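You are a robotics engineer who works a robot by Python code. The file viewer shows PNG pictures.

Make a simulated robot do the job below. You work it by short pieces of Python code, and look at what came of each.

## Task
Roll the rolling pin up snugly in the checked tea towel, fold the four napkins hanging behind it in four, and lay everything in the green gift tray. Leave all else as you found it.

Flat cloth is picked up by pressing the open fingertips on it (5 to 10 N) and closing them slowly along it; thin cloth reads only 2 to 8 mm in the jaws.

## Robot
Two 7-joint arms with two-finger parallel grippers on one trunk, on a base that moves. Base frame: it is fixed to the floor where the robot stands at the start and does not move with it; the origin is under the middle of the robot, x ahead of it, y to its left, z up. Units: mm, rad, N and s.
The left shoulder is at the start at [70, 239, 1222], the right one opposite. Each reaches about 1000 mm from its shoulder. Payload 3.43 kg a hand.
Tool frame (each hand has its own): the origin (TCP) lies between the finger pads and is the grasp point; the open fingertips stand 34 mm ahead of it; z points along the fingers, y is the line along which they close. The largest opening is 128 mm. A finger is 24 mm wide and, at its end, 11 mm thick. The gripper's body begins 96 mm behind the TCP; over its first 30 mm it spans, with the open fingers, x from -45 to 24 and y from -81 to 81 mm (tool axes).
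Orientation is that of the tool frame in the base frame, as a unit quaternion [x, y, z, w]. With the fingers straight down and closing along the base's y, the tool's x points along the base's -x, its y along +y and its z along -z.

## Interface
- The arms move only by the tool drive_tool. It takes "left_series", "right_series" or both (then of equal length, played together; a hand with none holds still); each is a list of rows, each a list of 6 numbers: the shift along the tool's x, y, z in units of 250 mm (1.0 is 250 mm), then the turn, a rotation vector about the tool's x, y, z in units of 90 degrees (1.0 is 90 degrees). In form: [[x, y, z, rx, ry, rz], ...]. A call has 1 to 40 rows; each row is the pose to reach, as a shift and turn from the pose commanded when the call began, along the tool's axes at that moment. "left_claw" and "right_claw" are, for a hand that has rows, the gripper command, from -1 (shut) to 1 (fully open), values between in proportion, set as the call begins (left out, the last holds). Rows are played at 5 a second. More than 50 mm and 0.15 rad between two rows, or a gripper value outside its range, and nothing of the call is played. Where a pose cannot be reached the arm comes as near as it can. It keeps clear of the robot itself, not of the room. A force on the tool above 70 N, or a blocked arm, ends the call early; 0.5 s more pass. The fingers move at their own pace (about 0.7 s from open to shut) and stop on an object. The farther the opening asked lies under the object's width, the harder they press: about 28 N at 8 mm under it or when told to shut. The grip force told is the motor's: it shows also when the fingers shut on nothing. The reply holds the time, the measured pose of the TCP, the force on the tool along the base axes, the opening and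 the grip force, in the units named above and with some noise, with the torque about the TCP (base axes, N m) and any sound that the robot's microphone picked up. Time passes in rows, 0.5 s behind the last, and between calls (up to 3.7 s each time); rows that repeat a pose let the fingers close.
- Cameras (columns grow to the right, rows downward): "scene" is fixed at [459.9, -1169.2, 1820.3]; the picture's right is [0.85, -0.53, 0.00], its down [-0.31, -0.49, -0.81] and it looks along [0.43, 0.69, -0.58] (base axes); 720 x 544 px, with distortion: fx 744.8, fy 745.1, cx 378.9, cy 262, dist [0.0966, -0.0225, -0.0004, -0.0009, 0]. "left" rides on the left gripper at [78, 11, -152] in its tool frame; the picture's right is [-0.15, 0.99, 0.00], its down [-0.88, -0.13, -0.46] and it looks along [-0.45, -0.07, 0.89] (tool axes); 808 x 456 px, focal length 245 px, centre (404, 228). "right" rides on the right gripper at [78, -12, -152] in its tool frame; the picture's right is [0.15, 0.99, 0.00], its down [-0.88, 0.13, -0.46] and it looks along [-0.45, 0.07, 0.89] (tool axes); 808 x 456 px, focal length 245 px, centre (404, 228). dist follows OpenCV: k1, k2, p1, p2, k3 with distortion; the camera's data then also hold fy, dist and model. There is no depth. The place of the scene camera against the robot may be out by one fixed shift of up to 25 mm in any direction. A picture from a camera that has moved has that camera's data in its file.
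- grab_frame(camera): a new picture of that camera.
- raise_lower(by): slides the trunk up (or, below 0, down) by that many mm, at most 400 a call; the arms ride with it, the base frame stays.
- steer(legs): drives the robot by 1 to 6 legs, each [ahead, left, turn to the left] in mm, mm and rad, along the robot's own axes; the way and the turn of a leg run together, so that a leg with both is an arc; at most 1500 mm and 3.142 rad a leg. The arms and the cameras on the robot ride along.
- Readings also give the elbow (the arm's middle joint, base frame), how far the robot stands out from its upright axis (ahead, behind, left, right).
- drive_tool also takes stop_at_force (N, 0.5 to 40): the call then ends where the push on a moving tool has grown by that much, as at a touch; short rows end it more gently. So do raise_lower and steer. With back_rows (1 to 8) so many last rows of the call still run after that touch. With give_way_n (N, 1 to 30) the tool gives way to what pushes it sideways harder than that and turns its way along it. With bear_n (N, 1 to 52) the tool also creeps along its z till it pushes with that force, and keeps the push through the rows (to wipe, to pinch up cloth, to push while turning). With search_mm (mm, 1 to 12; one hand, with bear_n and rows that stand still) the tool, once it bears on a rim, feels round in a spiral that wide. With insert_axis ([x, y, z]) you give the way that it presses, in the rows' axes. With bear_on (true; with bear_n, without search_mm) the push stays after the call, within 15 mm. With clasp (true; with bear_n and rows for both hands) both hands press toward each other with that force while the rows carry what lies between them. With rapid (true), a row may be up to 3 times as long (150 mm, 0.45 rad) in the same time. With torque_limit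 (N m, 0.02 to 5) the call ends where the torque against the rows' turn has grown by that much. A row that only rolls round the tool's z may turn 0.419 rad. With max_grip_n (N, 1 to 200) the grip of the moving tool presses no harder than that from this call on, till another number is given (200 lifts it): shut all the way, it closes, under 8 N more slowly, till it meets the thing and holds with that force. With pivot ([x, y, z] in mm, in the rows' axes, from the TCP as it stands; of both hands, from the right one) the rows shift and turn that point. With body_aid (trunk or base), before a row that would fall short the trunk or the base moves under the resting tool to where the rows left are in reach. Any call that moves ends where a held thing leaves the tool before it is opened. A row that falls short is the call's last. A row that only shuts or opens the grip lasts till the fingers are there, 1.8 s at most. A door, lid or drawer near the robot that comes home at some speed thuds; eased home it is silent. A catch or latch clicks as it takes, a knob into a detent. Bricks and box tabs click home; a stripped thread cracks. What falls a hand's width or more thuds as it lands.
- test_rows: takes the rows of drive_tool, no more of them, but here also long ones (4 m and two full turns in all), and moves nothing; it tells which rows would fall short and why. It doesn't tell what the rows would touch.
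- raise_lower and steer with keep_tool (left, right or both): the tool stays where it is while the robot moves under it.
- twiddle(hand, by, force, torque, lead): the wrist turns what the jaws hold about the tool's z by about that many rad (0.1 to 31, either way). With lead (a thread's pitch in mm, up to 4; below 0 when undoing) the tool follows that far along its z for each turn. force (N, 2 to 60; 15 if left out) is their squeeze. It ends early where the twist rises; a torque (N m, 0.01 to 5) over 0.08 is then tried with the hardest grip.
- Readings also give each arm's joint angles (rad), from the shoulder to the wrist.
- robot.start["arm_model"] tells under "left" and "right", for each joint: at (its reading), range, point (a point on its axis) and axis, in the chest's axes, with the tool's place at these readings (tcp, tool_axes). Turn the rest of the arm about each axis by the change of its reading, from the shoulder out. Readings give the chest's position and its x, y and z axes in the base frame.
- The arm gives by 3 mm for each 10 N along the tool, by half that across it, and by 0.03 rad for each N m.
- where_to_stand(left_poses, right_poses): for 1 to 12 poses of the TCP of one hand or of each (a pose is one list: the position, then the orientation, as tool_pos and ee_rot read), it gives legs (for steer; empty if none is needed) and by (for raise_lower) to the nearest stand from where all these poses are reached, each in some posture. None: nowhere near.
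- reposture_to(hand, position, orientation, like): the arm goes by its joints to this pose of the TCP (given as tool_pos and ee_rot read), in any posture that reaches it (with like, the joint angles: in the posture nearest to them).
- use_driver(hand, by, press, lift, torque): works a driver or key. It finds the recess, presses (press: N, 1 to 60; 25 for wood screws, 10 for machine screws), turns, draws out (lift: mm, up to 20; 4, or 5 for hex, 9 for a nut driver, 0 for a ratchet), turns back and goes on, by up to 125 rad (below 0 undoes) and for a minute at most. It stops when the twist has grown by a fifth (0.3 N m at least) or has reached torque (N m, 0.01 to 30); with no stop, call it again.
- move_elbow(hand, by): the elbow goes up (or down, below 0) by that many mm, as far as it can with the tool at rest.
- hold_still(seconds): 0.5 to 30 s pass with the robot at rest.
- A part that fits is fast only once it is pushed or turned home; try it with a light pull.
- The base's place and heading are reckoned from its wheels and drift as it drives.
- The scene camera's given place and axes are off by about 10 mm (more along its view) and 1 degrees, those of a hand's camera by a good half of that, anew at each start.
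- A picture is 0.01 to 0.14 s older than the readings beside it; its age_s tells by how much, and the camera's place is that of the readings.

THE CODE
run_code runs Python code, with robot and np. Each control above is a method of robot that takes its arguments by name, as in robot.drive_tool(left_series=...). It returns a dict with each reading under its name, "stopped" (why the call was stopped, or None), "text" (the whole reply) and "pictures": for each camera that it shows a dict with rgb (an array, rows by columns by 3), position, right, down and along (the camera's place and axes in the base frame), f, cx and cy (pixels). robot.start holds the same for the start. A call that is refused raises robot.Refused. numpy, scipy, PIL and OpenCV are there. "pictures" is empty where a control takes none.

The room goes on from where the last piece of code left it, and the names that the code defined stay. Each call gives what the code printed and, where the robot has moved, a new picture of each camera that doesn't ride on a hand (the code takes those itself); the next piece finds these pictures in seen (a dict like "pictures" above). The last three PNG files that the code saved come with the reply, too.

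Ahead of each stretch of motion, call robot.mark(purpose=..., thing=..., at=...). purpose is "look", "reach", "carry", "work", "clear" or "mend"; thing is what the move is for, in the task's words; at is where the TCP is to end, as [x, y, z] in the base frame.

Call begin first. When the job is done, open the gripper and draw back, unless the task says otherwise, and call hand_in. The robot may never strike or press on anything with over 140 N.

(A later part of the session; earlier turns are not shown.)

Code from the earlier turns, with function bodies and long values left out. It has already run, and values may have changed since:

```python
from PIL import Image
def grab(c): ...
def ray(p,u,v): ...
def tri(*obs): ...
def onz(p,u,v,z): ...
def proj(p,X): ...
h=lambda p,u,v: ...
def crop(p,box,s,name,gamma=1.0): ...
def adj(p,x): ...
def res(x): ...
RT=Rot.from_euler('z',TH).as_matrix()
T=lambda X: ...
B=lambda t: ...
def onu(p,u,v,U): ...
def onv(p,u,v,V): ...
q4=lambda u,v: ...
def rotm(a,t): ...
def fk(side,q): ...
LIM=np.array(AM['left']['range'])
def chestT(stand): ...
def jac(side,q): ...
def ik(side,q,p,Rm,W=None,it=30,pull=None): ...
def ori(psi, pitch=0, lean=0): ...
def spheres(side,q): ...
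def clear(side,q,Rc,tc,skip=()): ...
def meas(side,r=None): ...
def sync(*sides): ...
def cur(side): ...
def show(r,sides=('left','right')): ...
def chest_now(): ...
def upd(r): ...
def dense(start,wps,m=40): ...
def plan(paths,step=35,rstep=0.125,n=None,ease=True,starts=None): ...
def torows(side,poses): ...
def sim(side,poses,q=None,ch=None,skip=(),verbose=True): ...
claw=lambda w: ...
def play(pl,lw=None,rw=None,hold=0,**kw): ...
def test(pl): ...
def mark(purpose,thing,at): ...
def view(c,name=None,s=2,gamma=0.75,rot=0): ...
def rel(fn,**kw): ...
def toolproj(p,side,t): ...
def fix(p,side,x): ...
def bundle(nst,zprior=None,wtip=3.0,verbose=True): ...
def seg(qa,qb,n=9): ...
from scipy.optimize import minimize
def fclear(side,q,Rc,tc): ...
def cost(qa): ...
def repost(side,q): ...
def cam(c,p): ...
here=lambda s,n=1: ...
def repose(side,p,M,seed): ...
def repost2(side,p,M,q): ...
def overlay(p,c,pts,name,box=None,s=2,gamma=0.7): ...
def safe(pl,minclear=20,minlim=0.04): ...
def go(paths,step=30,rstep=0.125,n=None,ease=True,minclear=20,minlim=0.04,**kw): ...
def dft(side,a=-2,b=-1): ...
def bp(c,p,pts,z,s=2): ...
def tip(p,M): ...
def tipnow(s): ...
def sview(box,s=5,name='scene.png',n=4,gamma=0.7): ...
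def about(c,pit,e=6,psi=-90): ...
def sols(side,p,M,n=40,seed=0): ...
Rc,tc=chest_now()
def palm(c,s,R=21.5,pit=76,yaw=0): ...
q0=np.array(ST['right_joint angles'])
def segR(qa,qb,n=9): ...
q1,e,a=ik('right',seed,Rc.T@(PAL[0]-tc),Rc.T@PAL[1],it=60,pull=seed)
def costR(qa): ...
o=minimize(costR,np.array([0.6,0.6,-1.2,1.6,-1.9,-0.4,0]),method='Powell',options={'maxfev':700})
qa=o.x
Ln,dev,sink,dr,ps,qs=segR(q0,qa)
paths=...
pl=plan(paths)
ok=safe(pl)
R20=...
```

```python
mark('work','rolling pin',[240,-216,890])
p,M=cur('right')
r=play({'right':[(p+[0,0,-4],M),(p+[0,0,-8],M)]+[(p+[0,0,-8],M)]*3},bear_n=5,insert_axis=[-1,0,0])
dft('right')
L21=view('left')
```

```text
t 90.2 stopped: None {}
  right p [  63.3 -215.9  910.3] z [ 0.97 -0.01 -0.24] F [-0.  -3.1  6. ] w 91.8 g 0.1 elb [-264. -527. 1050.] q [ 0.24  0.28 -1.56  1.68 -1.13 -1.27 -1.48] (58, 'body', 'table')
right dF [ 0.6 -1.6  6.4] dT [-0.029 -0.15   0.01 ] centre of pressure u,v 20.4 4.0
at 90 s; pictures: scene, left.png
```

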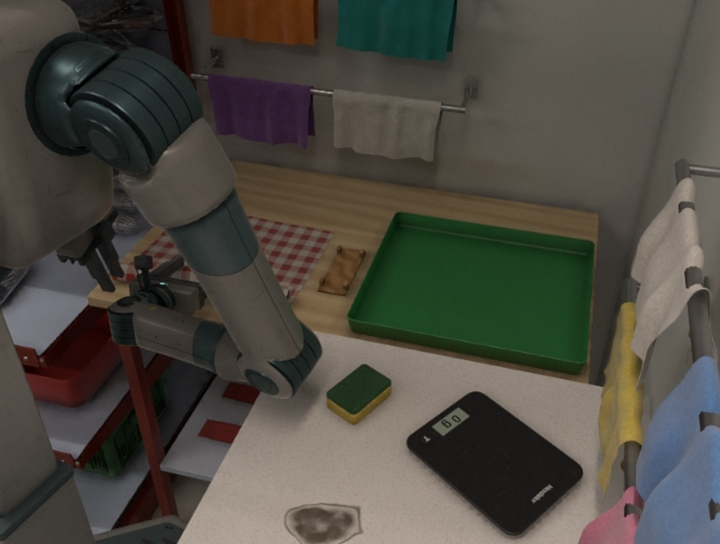

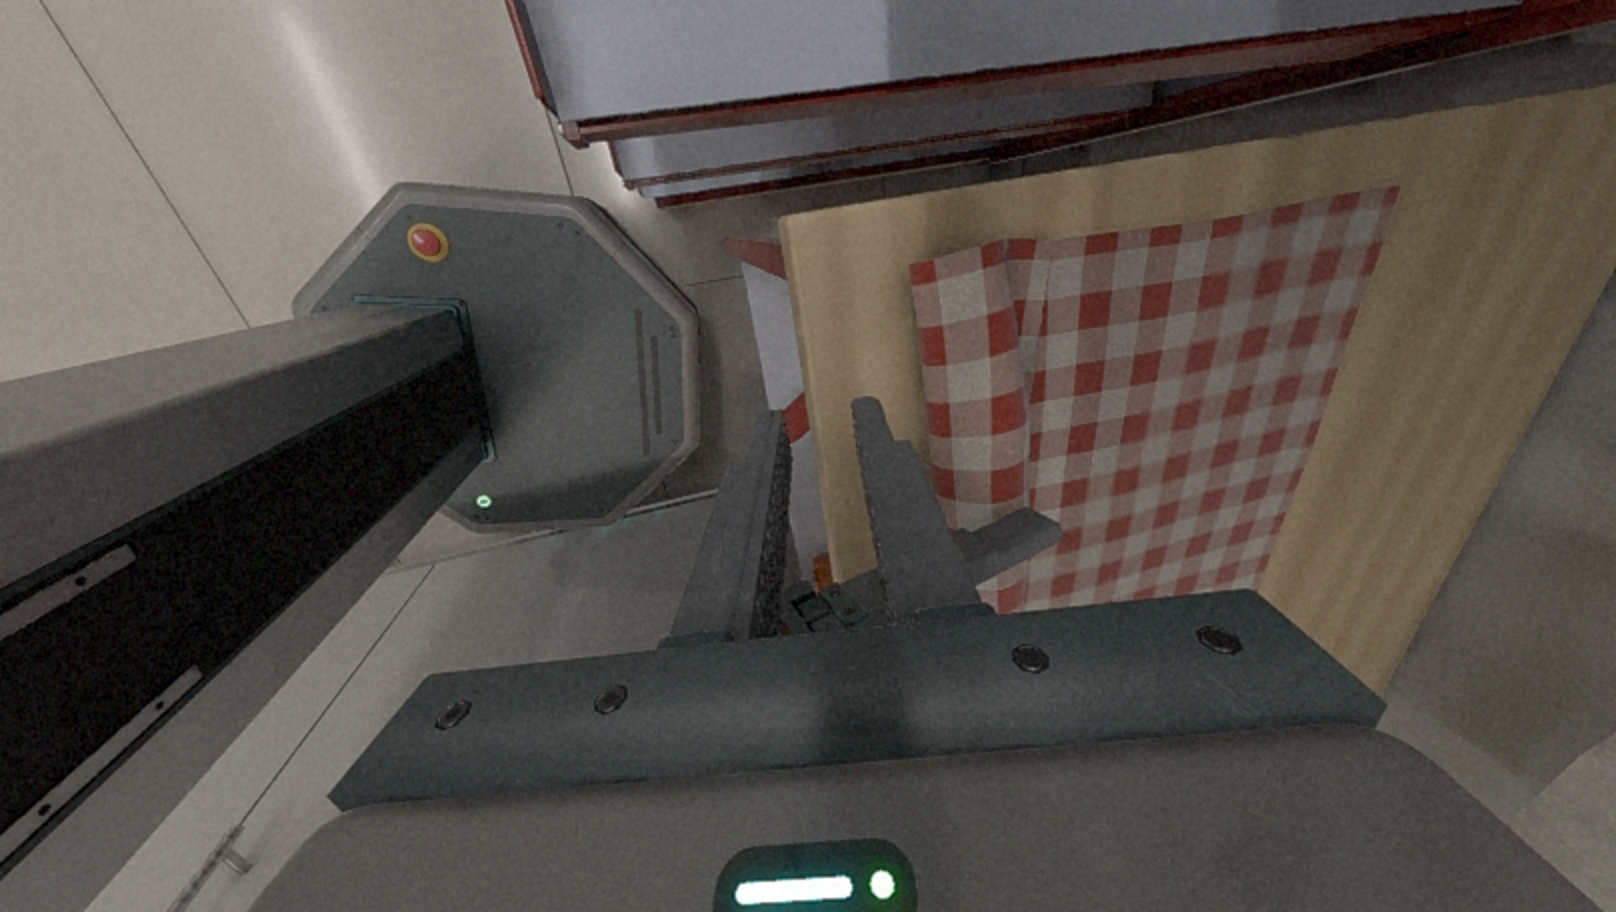

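```python
def stroke(d,k=0.96,step=10,bear=5,rise=0):
    p,M=cur('right');M=ori(0,76)
    pl=plan({'right':[(p+np.array([d,0,rise])+k*d*M[:,2],M)]},step=step)
    t=robot.test_rows(right_series=torows('right',pl['right']))['text'];assert 'every row is in reach' in t,t
    return play(pl,bear_n=bear,insert_axis=[-1,0,0])
r=stroke(45)
L22=view('left');R22=view('right')
```

```text
t 92.8 stopped: None {}
  right p [ 150.6 -215.4  899.9] z [ 0.97  0.   -0.24] F [ 0.5 -1.2  5.4] w 91.8 g 0.2 elb [-214. -510. 1058.] q [ 0.34  0.21 -1.49  1.53 -1.03 -1.14 -1.44] (28, 'body', 'table')
at 93 s; pictures: scene, left.png, right.png
```

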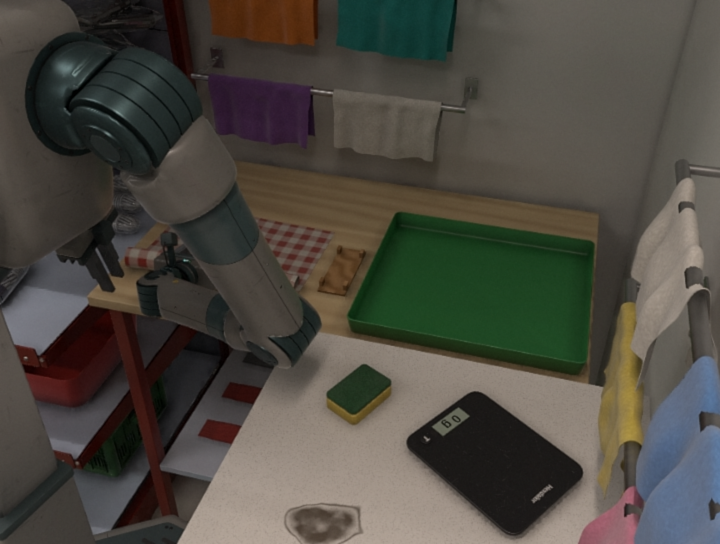

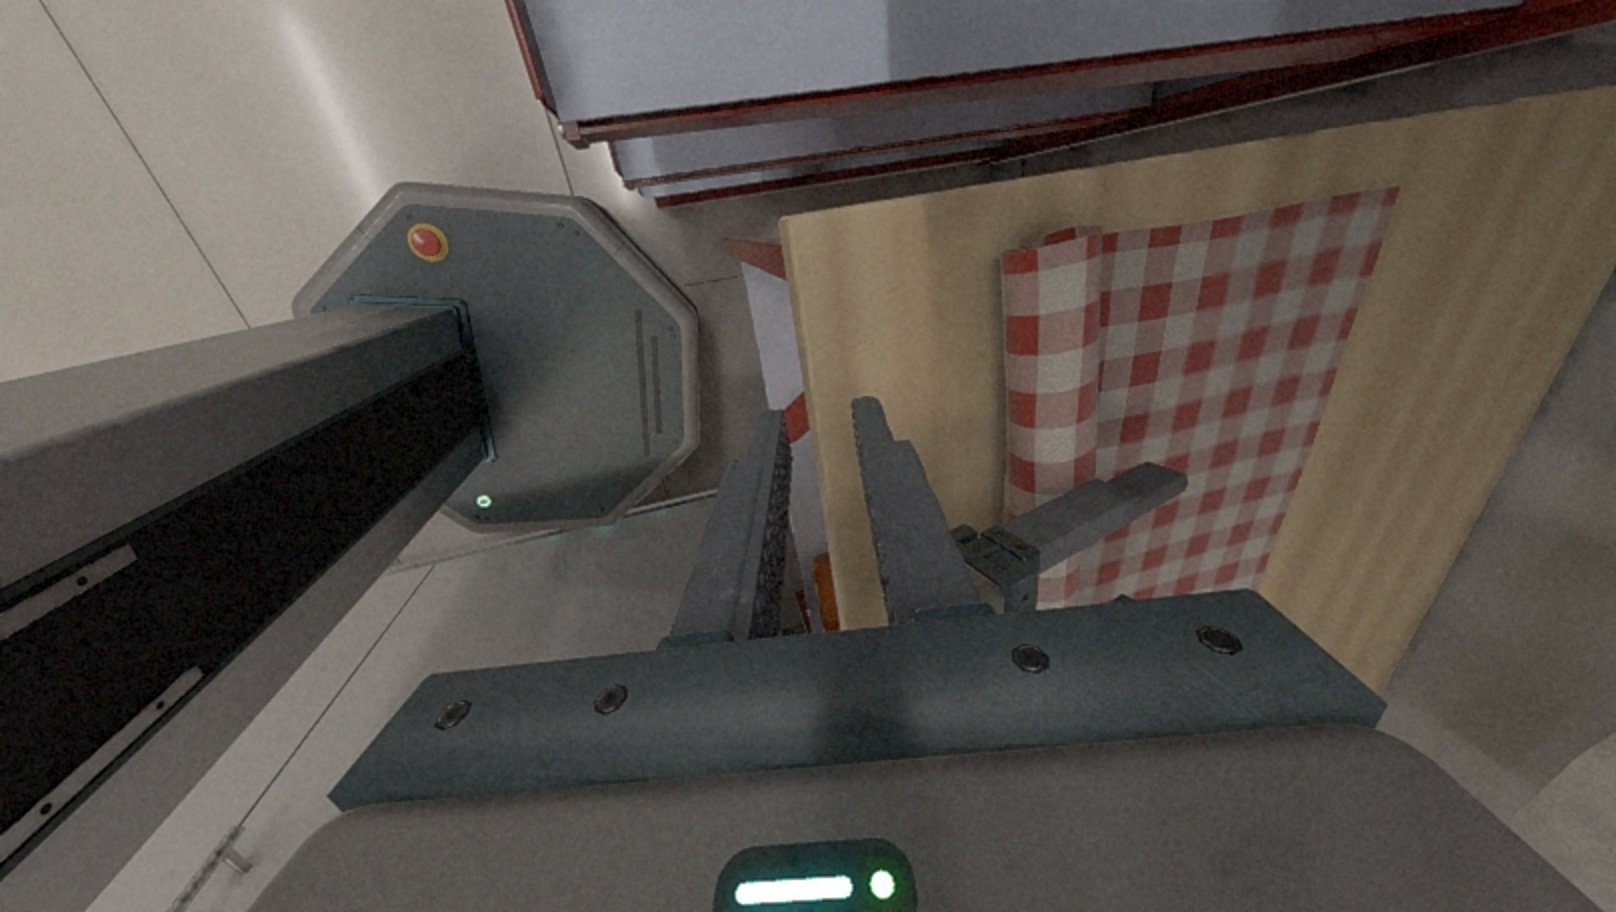

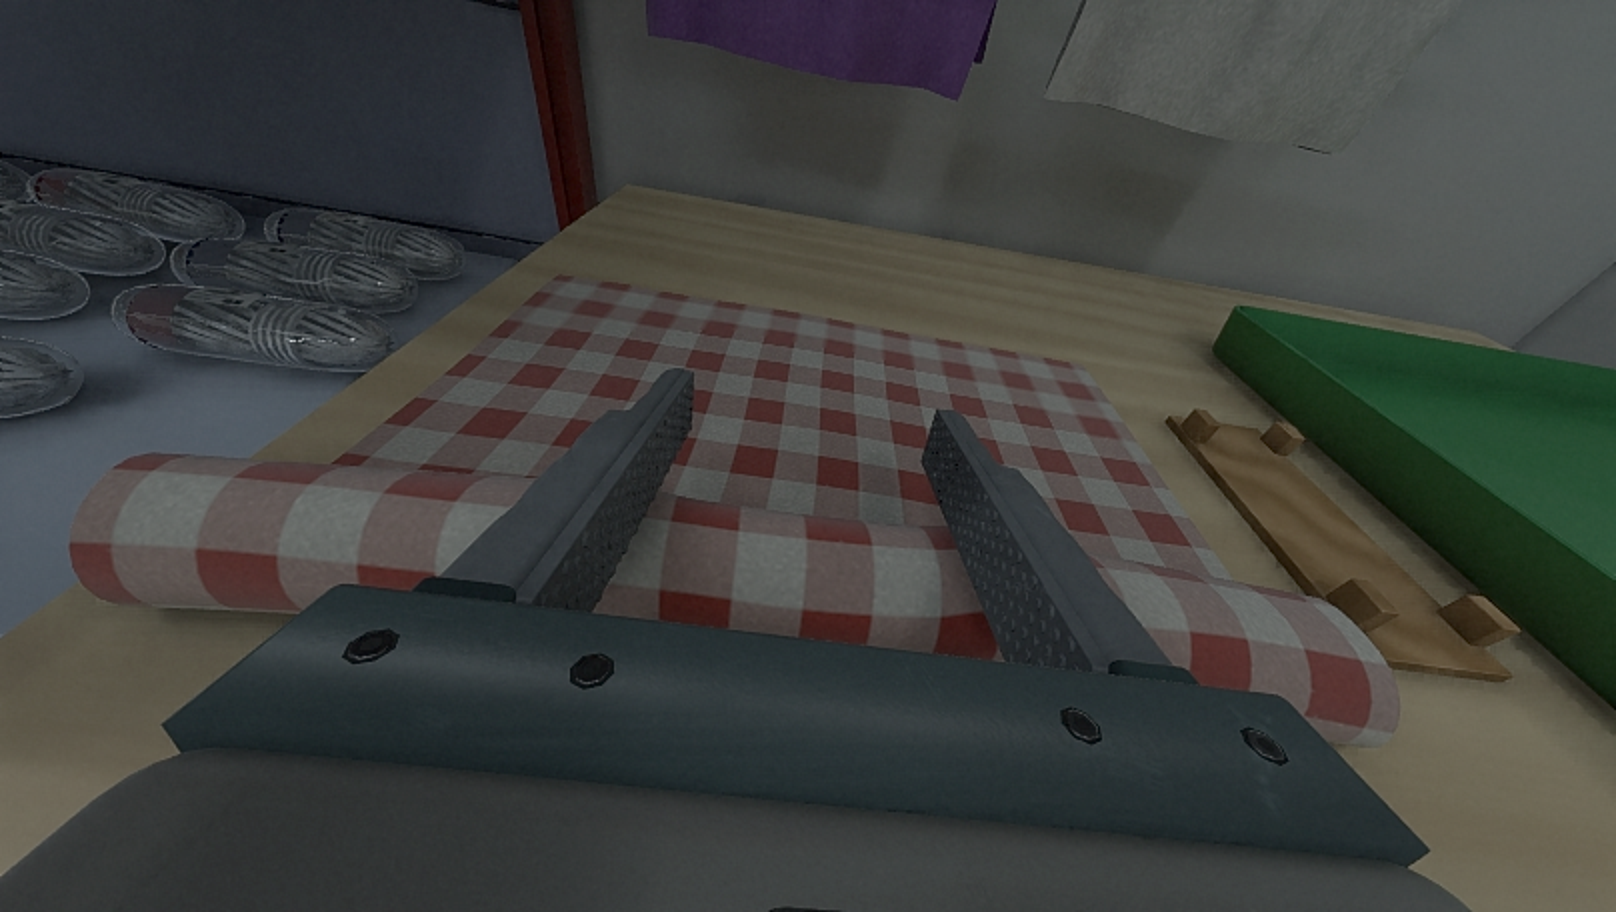

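```python
crop(L22,(470,90,630,320),5,'a.png',0.6)
r=stroke(40)
L23=view('left');R23=view('right')
```

```text
t 95.3 stopped: None {}
  right p [ 227.1 -214.6  889.3] z [ 0.97  0.   -0.26] F [-0.8 -1.6  8.8] w 91.8 g 0.0 elb [-168. -484. 1071.] q [ 0.43  0.13 -1.44  1.33 -0.97 -1.02 -1.4 ] (19, 'body', 'table')
at 95 s; pictures: scene, a.png, left.png, right.png
```

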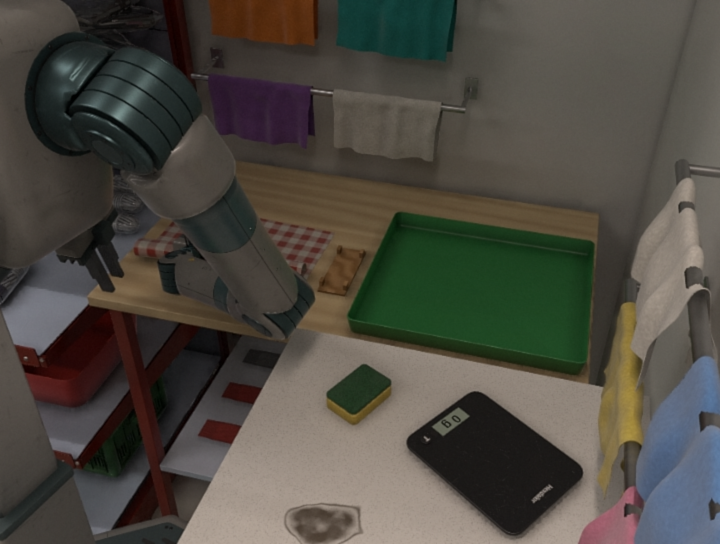

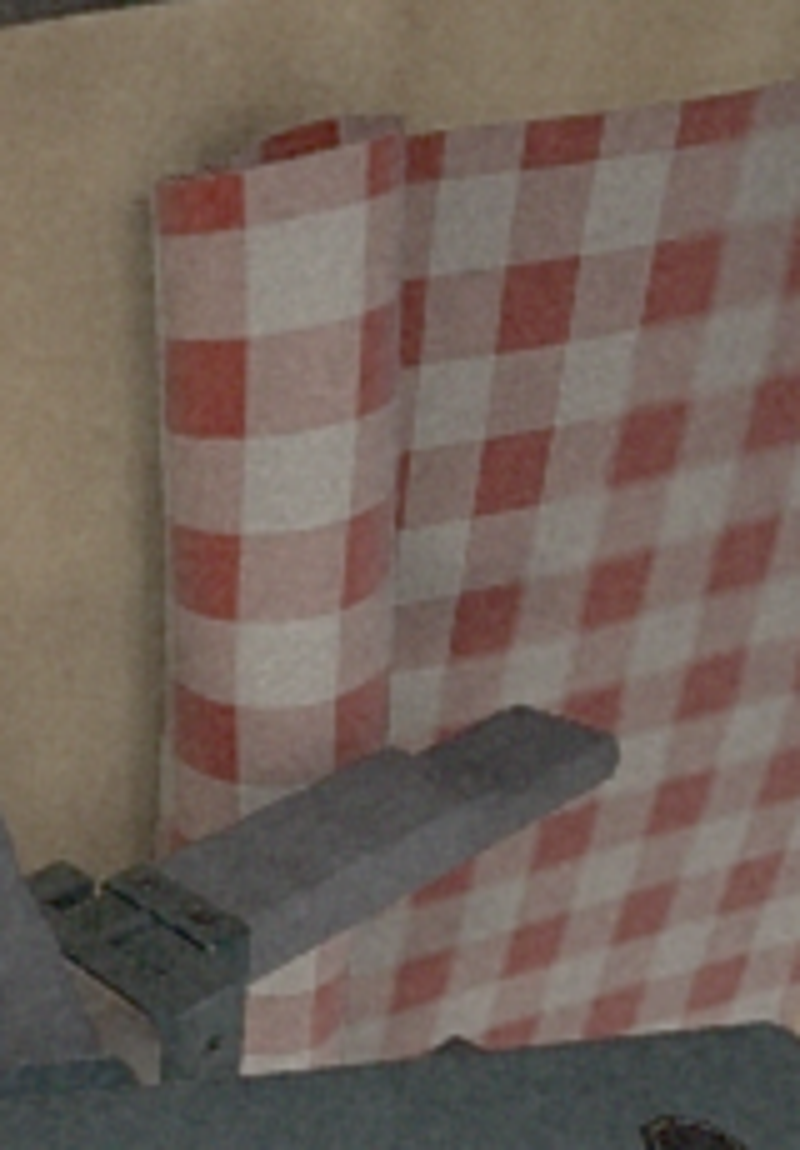

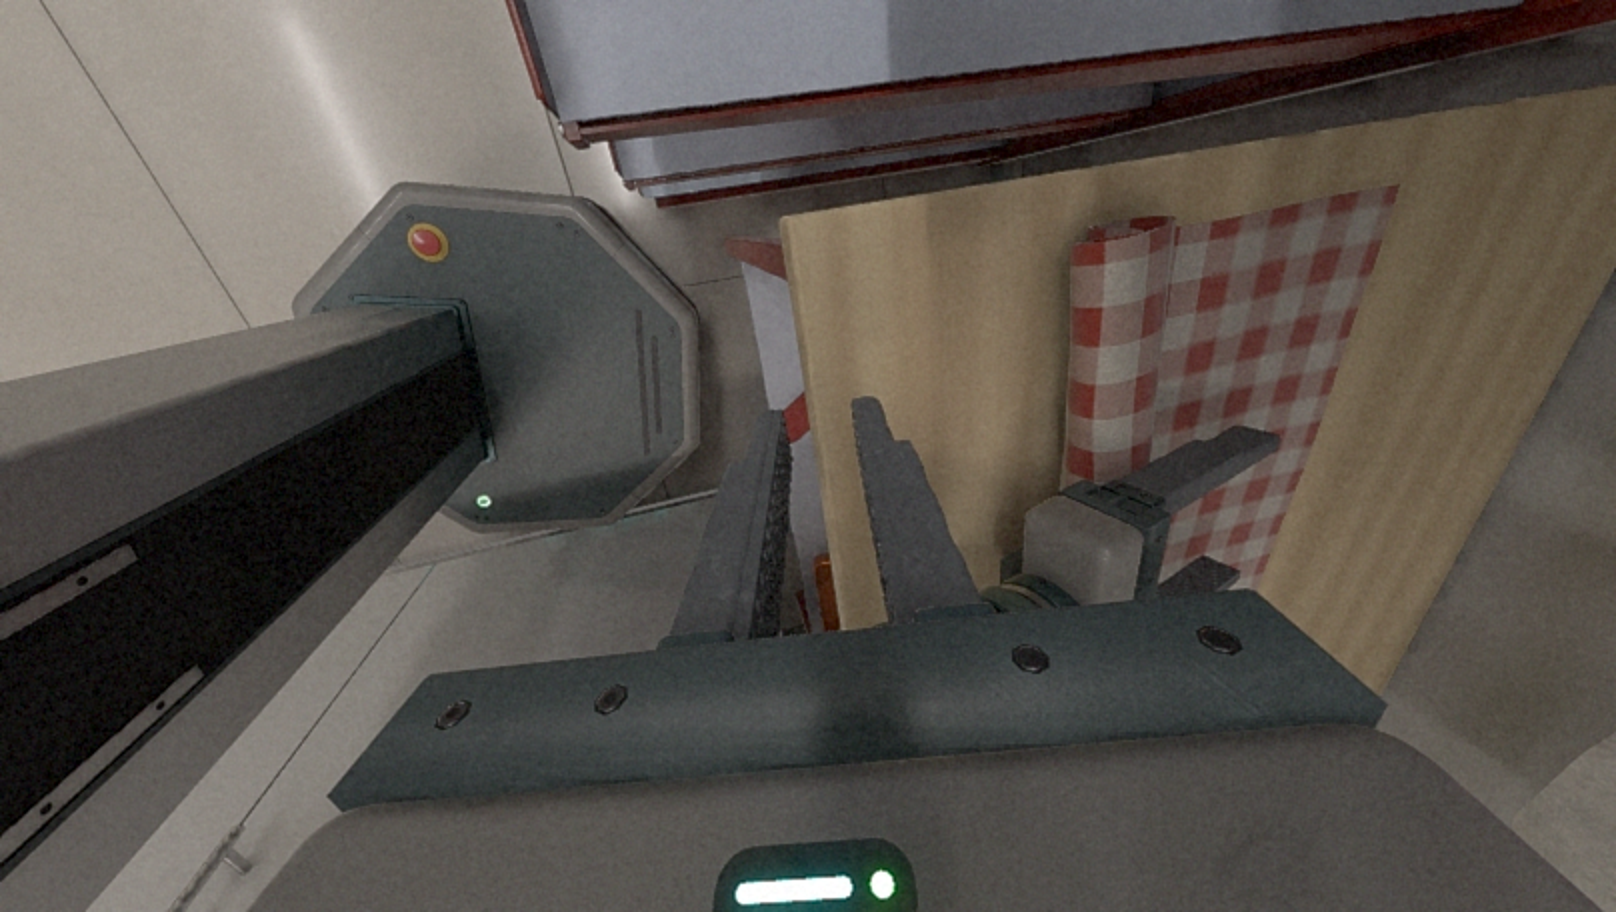

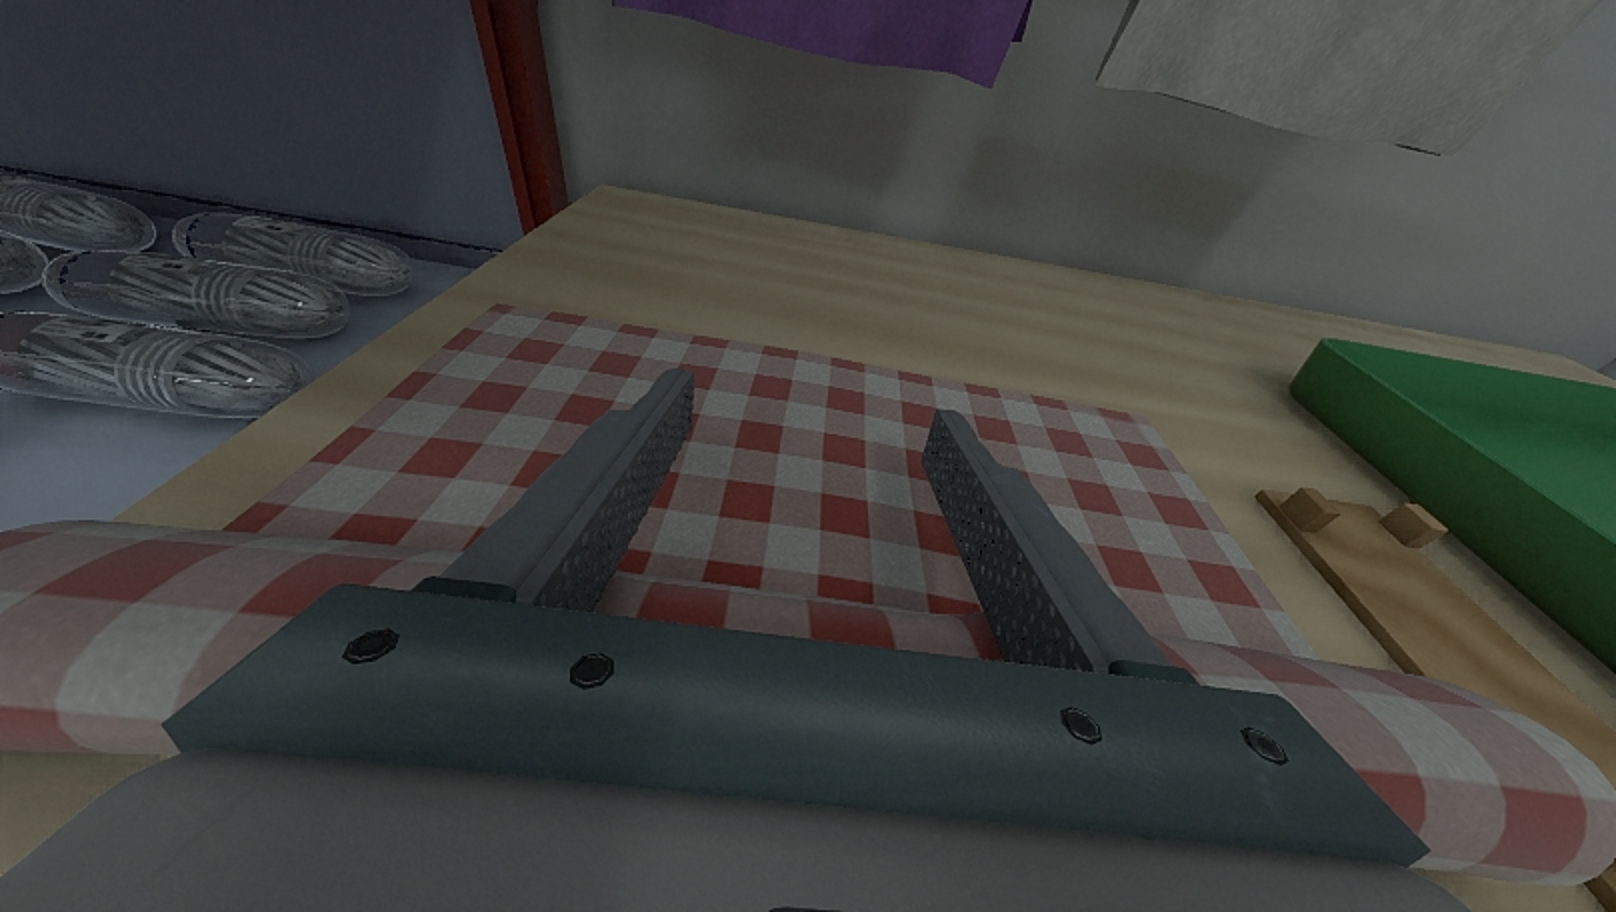

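```python
def reset(uc,zc=874.5,R=23,s=8):
    p,M=cur('right');tgt=palm([uc,-216,zc],s,R)
    pl=plan({'right':[(p+9*M[:,0],M),(p+16*M[:,0]-20*M[:,2],M),(tgt[0]+[0,0,14],tgt[1])]},step=22)
    t=robot.test_rows(right_series=torows('right',pl['right']))['text'];assert 'every row is in reach' in t,t
    r=play(pl);sync('right');return r
r=reset(166)
L24=view('left');R24=view('right')
```

```text
t 96.9 stopped: None {}
  right p [ 148.3 -217.3  925.4] z [ 0.97 -0.   -0.23] F [-0.5 -1.9 -0.3] w 91.8 g 0.1 elb [-219. -516. 1058.] q [ 0.33  0.23 -1.46  1.61 -1.02 -1.16 -1.52] (53, 'body', 'table')
at 97 s; pictures: scene, left.png, right.png
```

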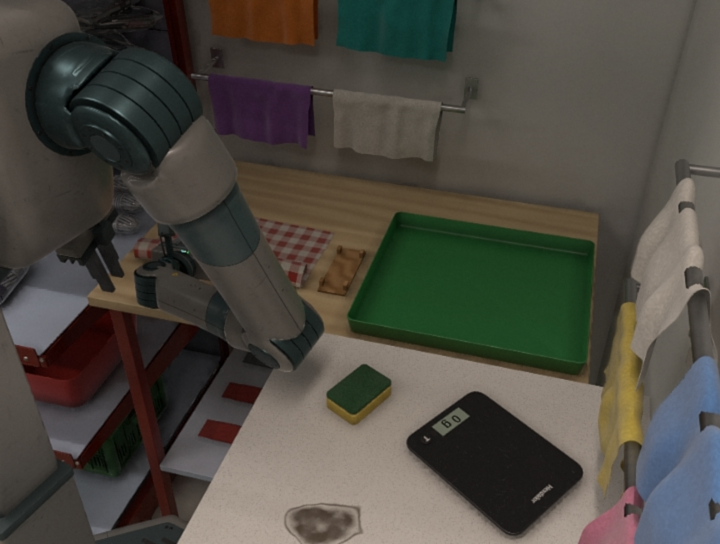

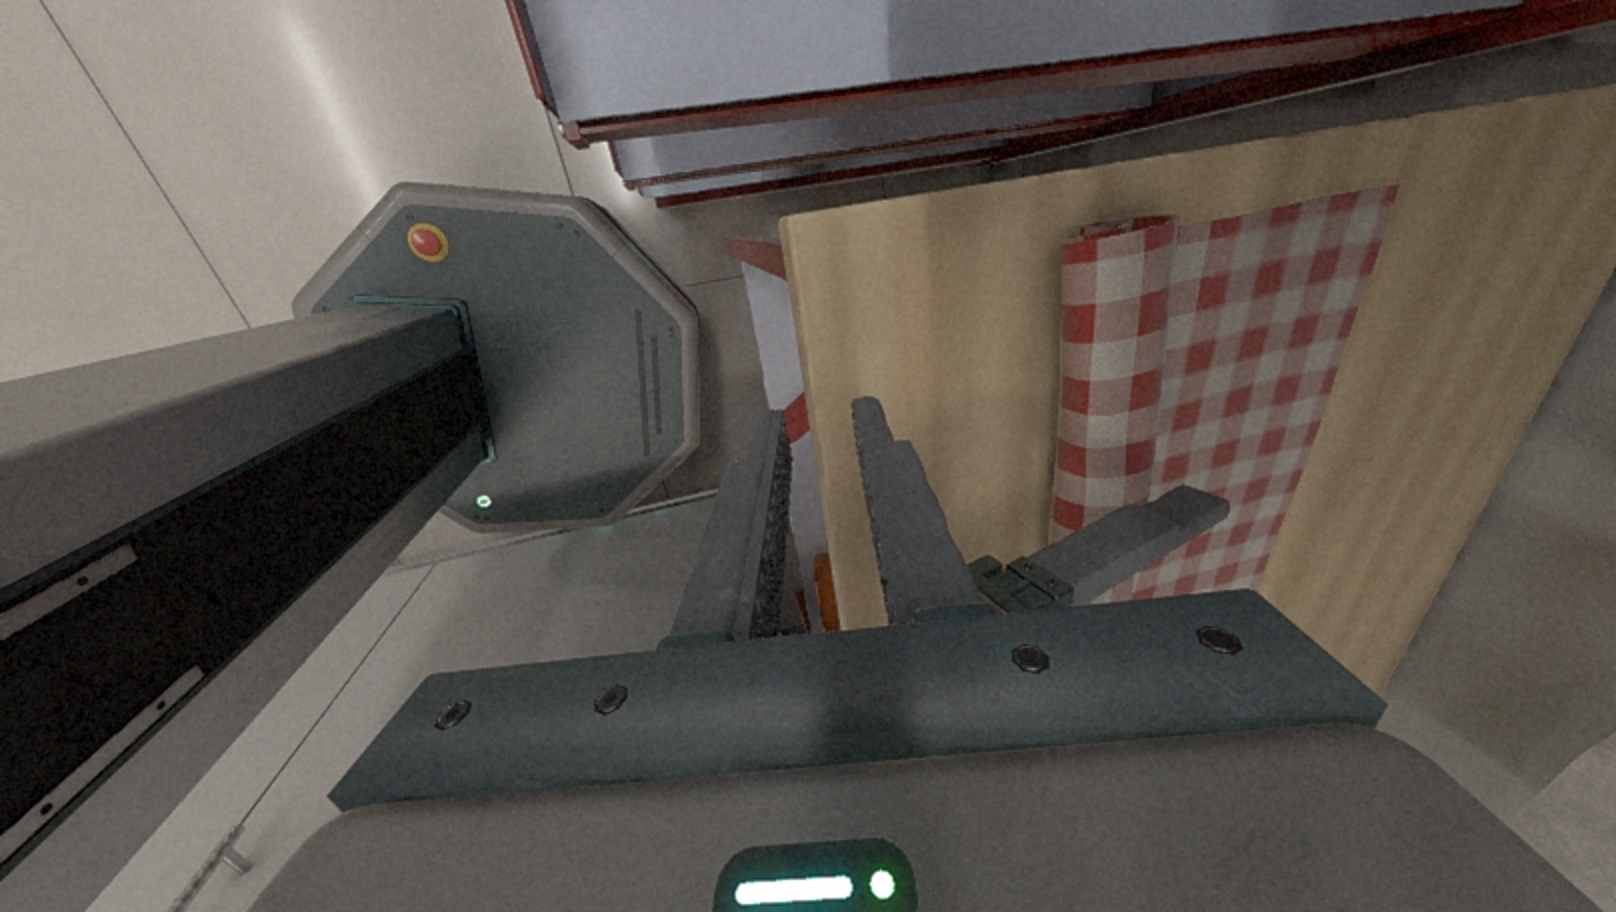

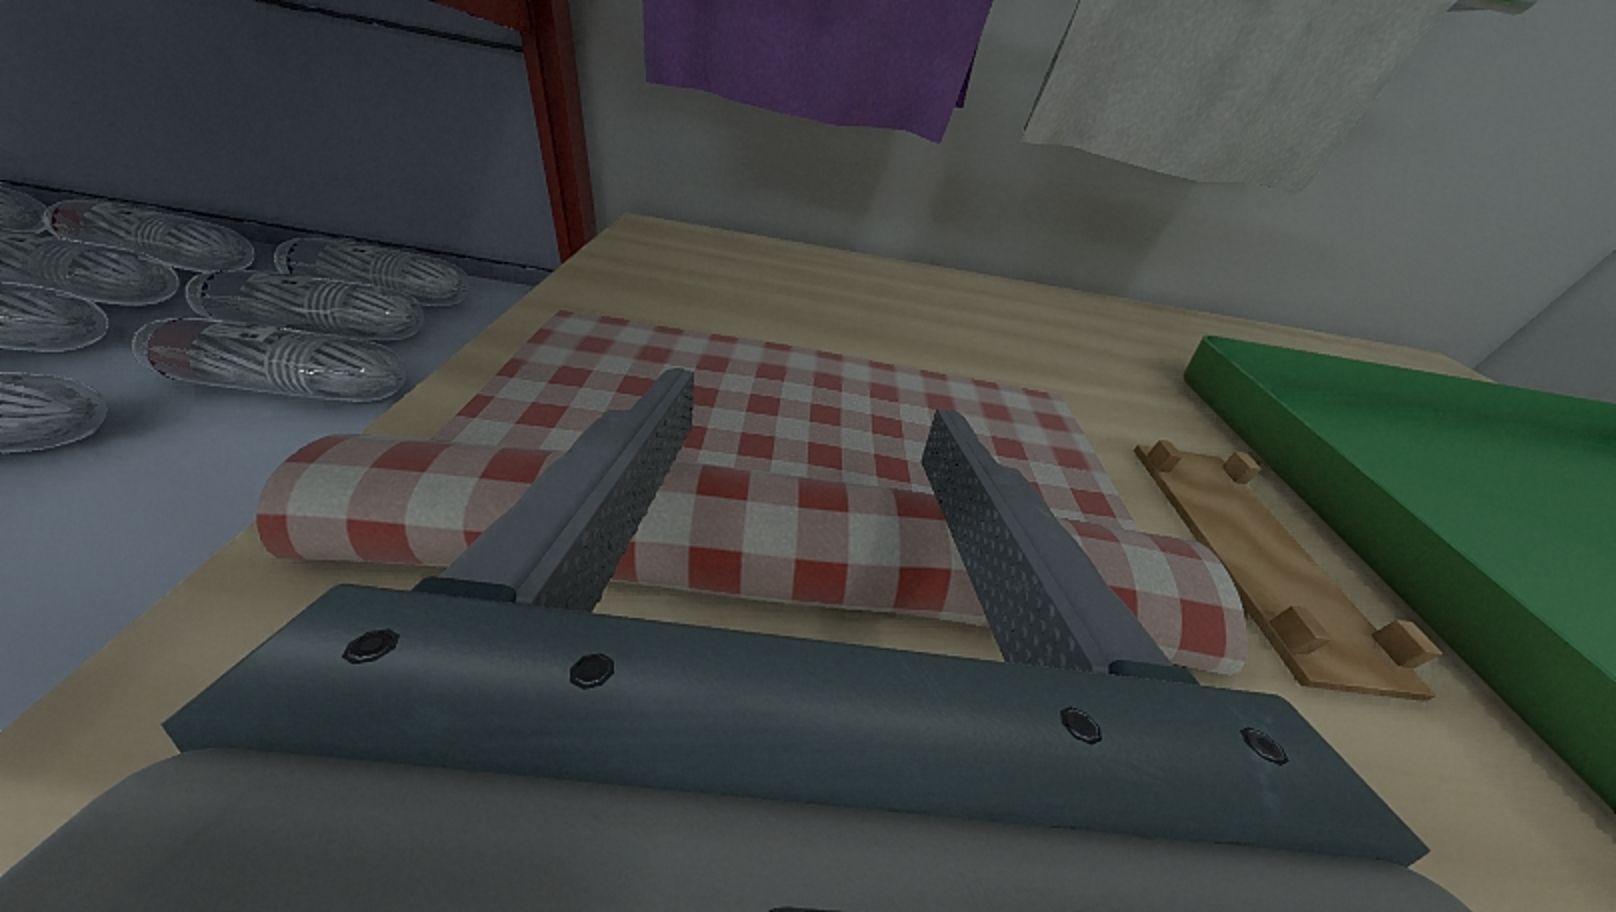

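```python
def tangents(c,p,pairs,uc,zc=874,s=2):
    q=cam(c,p)
    for a in pairs:
        out=[]
        for u,v in a:
            o,d=ray(q,(u-(s-1)/2)/s,(v-(s-1)/2)/s);o=T(o);d=d@RT
            d2=d[[0,2]];n=np.array([-d2[1],d2[0]])/np.linalg.norm(d2)
            t=((np.array([uc,zc])-o[[0,2]])@d2)/(d2@d2)
            out.append((round(float((o[[0,2]]-[uc,zc])@n),1),int((o+t*d)[1]),int(np.degrees(np.arctan2(-d2[1],d2[0])))))
        print(out,'width',round(abs(out[0][0]-out[1][0]),1))
tangents('left',L24,[[(1063,250),(1176,225)],[(1060,380),(1162,370)],[(1054,490),(1150,475)]],166)
tangents('right',R24,[[(720,592),(725,465)],[(880,613),(885,488)],[(400,563),(420,440)],[(1200,672),(1170,538)]],166)
print('first stroke start');tangents('right',R20,[[(720,585),(725,456)],[(880,604),(885,480)]],81,872.5)
```

```text
[(-37.9, -34, 51), (9.5, -28, 43)] width 47.4
[(-34.3, -106, 51), (13.9, -99, 42)] width 48.2
[(-32.5, -181, 50), (17.0, -163, 41)] width 49.5
[(-32.6, -191, 56), (19.0, -185, 42)] width 51.6
[(-33.1, -257, 57), (18.8, -254, 42)] width 51.9
[(-36.3, -70, 57), (11.9, -63, 44)] width 48.2
[(-40.9, -394, 59), (14.4, -385, 43)] width 55.3
first stroke start
[(-29.9, -189, 56), (22.4, -183, 42)] width 52.3
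[(-29.5, -255, 56), (22.0, -252, 42)] width 51.5
at 97 s; pictures: none, as the robot has not moved
```

```python
def touch(du=0,bear=5):
    p,M=cur('right');M=ori(0,76)
    return play({'right':[(p+[du*0.6,0,-4],M),(p+[du,0,-8],M)]+[(p+[du,0,-9],M)]*3},bear_n=bear,insert_axis=[-1,0,0])
r=touch(-6)
r=stroke(88,step=12)
L25=view('left')
r=reset(248,875,24)
L26=view('left');R26=view('right')
```

```text
t 98.1 stopped: None {}
  right p [ 141.  -217.   911.4] z [ 0.97  0.   -0.23] F [ 0.9 -2.2  7. ] w 91.8 g 0.1 elb [-225. -514. 1056.] q [ 0.31  0.23 -1.47  1.58 -1.05 -1.15 -1.48] (38, 'body', 'table')
t 101.9 stopped: None {}
  right p [ 310.6 -216.3  890.9] z [ 0.96 -0.   -0.26] F [-1.4 -1.4  9.7] w 91.8 g 0.1 elb [-121. -449. 1091.] q [ 0.52  0.02 -1.37  1.09 -0.95 -0.87 -1.35] (22, 'body', 'table')
t 103.6 stopped: None {}
  right p [ 230.5 -217.   926.5] z [ 0.97 -0.   -0.23] F [-0.4 -1.7 -1.2] w 91.8 g 0.2 elb [-174. -493. 1070.] q [ 0.42  0.15 -1.38  1.44 -0.96 -1.03 -1.51] (53, 'body', 'table')
at 104 s; pictures: scene, left.png, right.png
```

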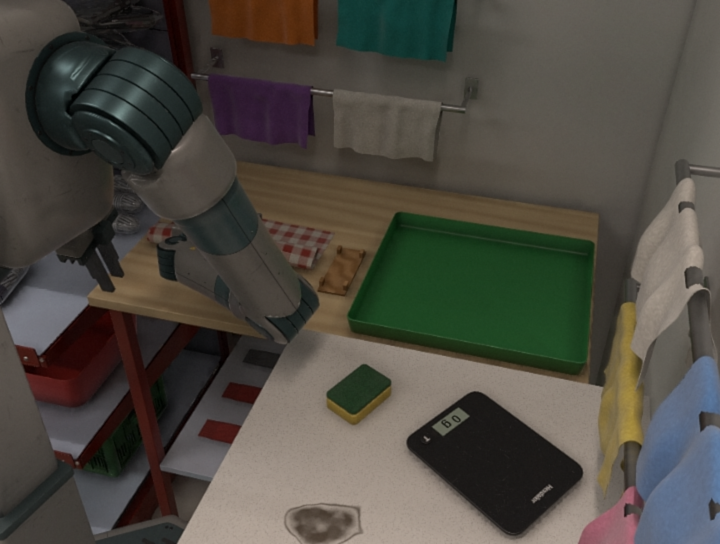

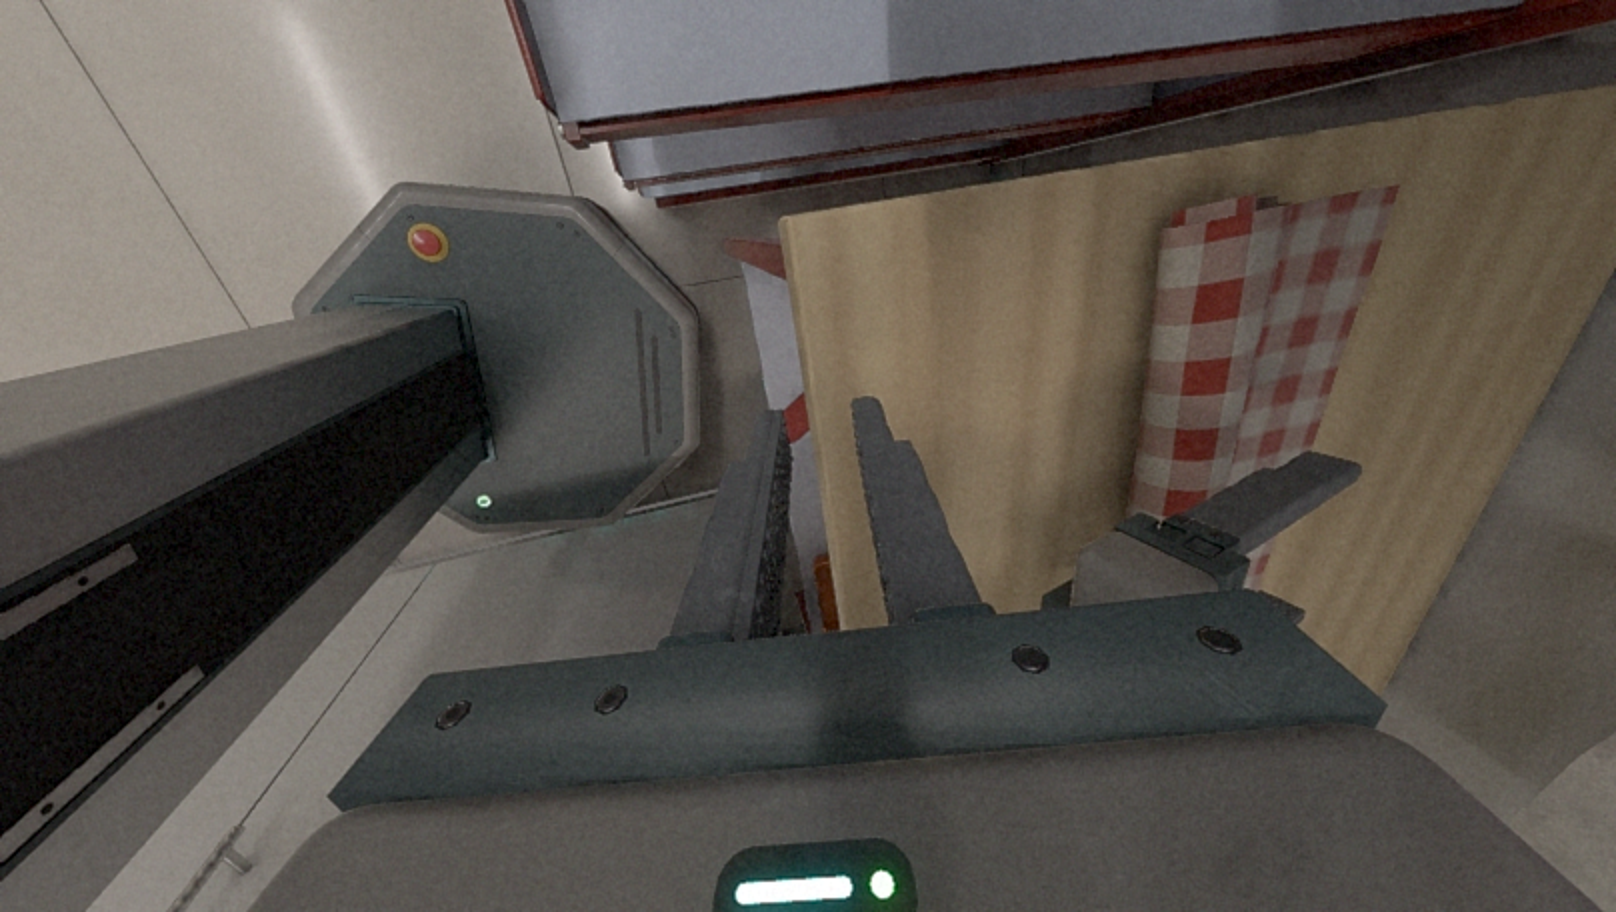

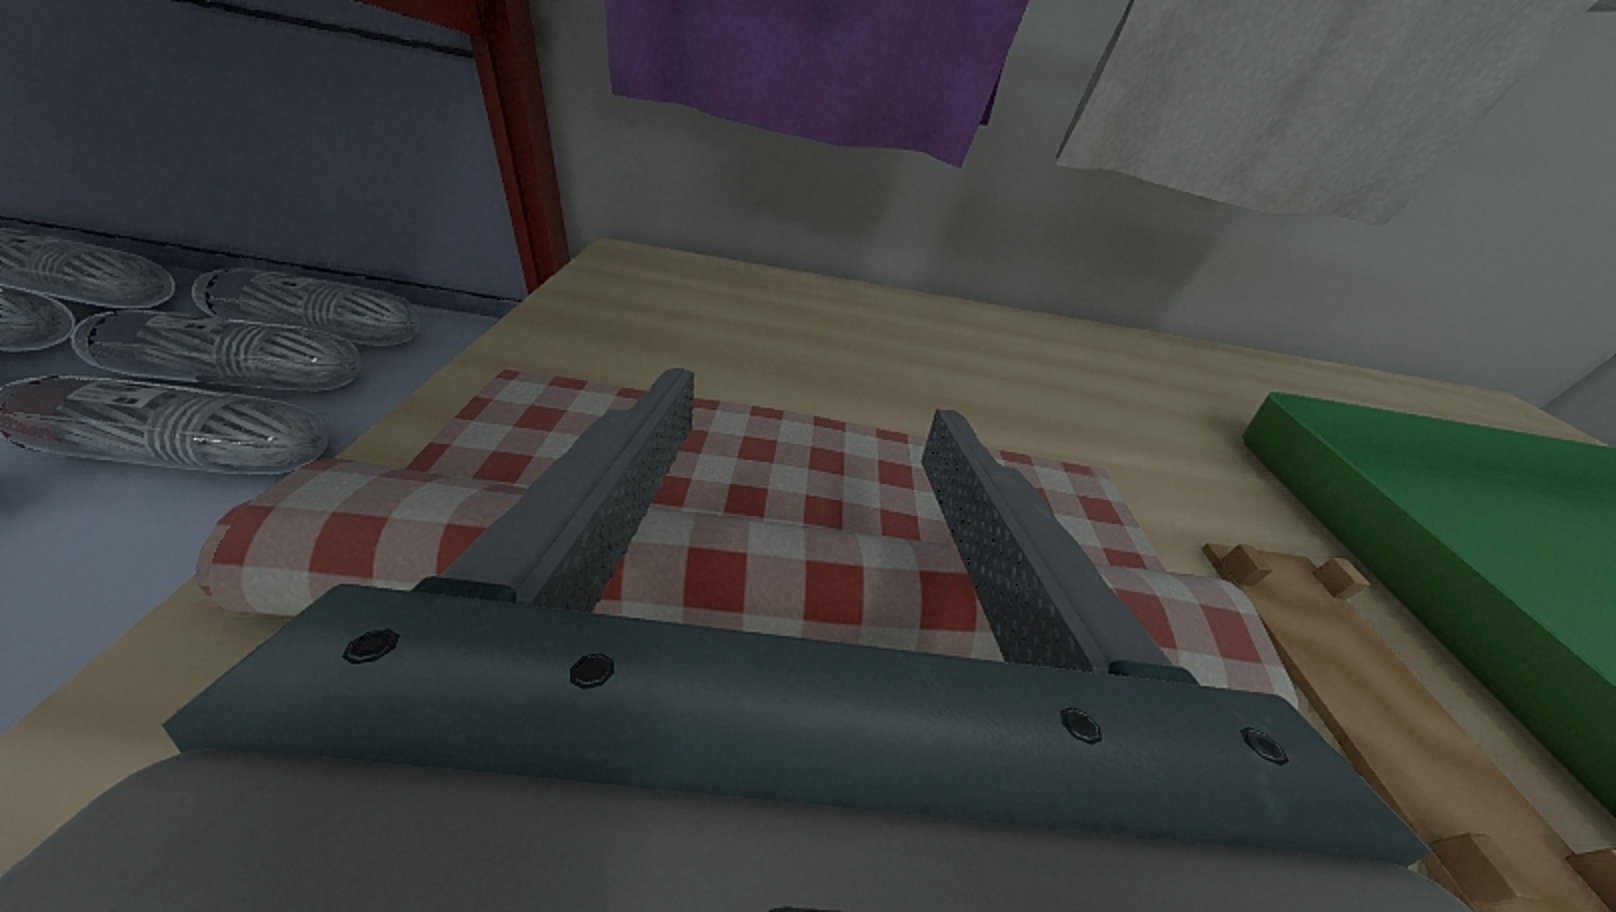

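```python
def pair(ps,box,s,name,gamma=0.6):
    ims=[]
    for p in ps:
        a=(p['rgb'].astype(float)/255)**gamma;im=Image.fromarray((a*255).astype(np.uint8)).crop(box);ims.append(np.array(im.resize((int(im.width*s),int(im.height*s)),Image.BICUBIC)))
    Image.fromarray(np.hstack(ims)).save(name)
pair([L25,L26],(540,80,720,280),4,'a.png')
tangents('left',L26,[[(1163,235),(1285,210)],[(1147,370),(1255,370)],[(1133,490),(1232,470)]],230,875)
S26=sview((130,190,360,290),6)
```

```text
[(-40.1, -37, 43), (8.4, -30, 36)] width 48.5
[(-37.4, -114, 43), (12.7, -112, 35)] width 50.1
[(-34.2, -201, 42), (14.2, -175, 35)] width 48.4
at 104 s; pictures: a.png, scene.png
```

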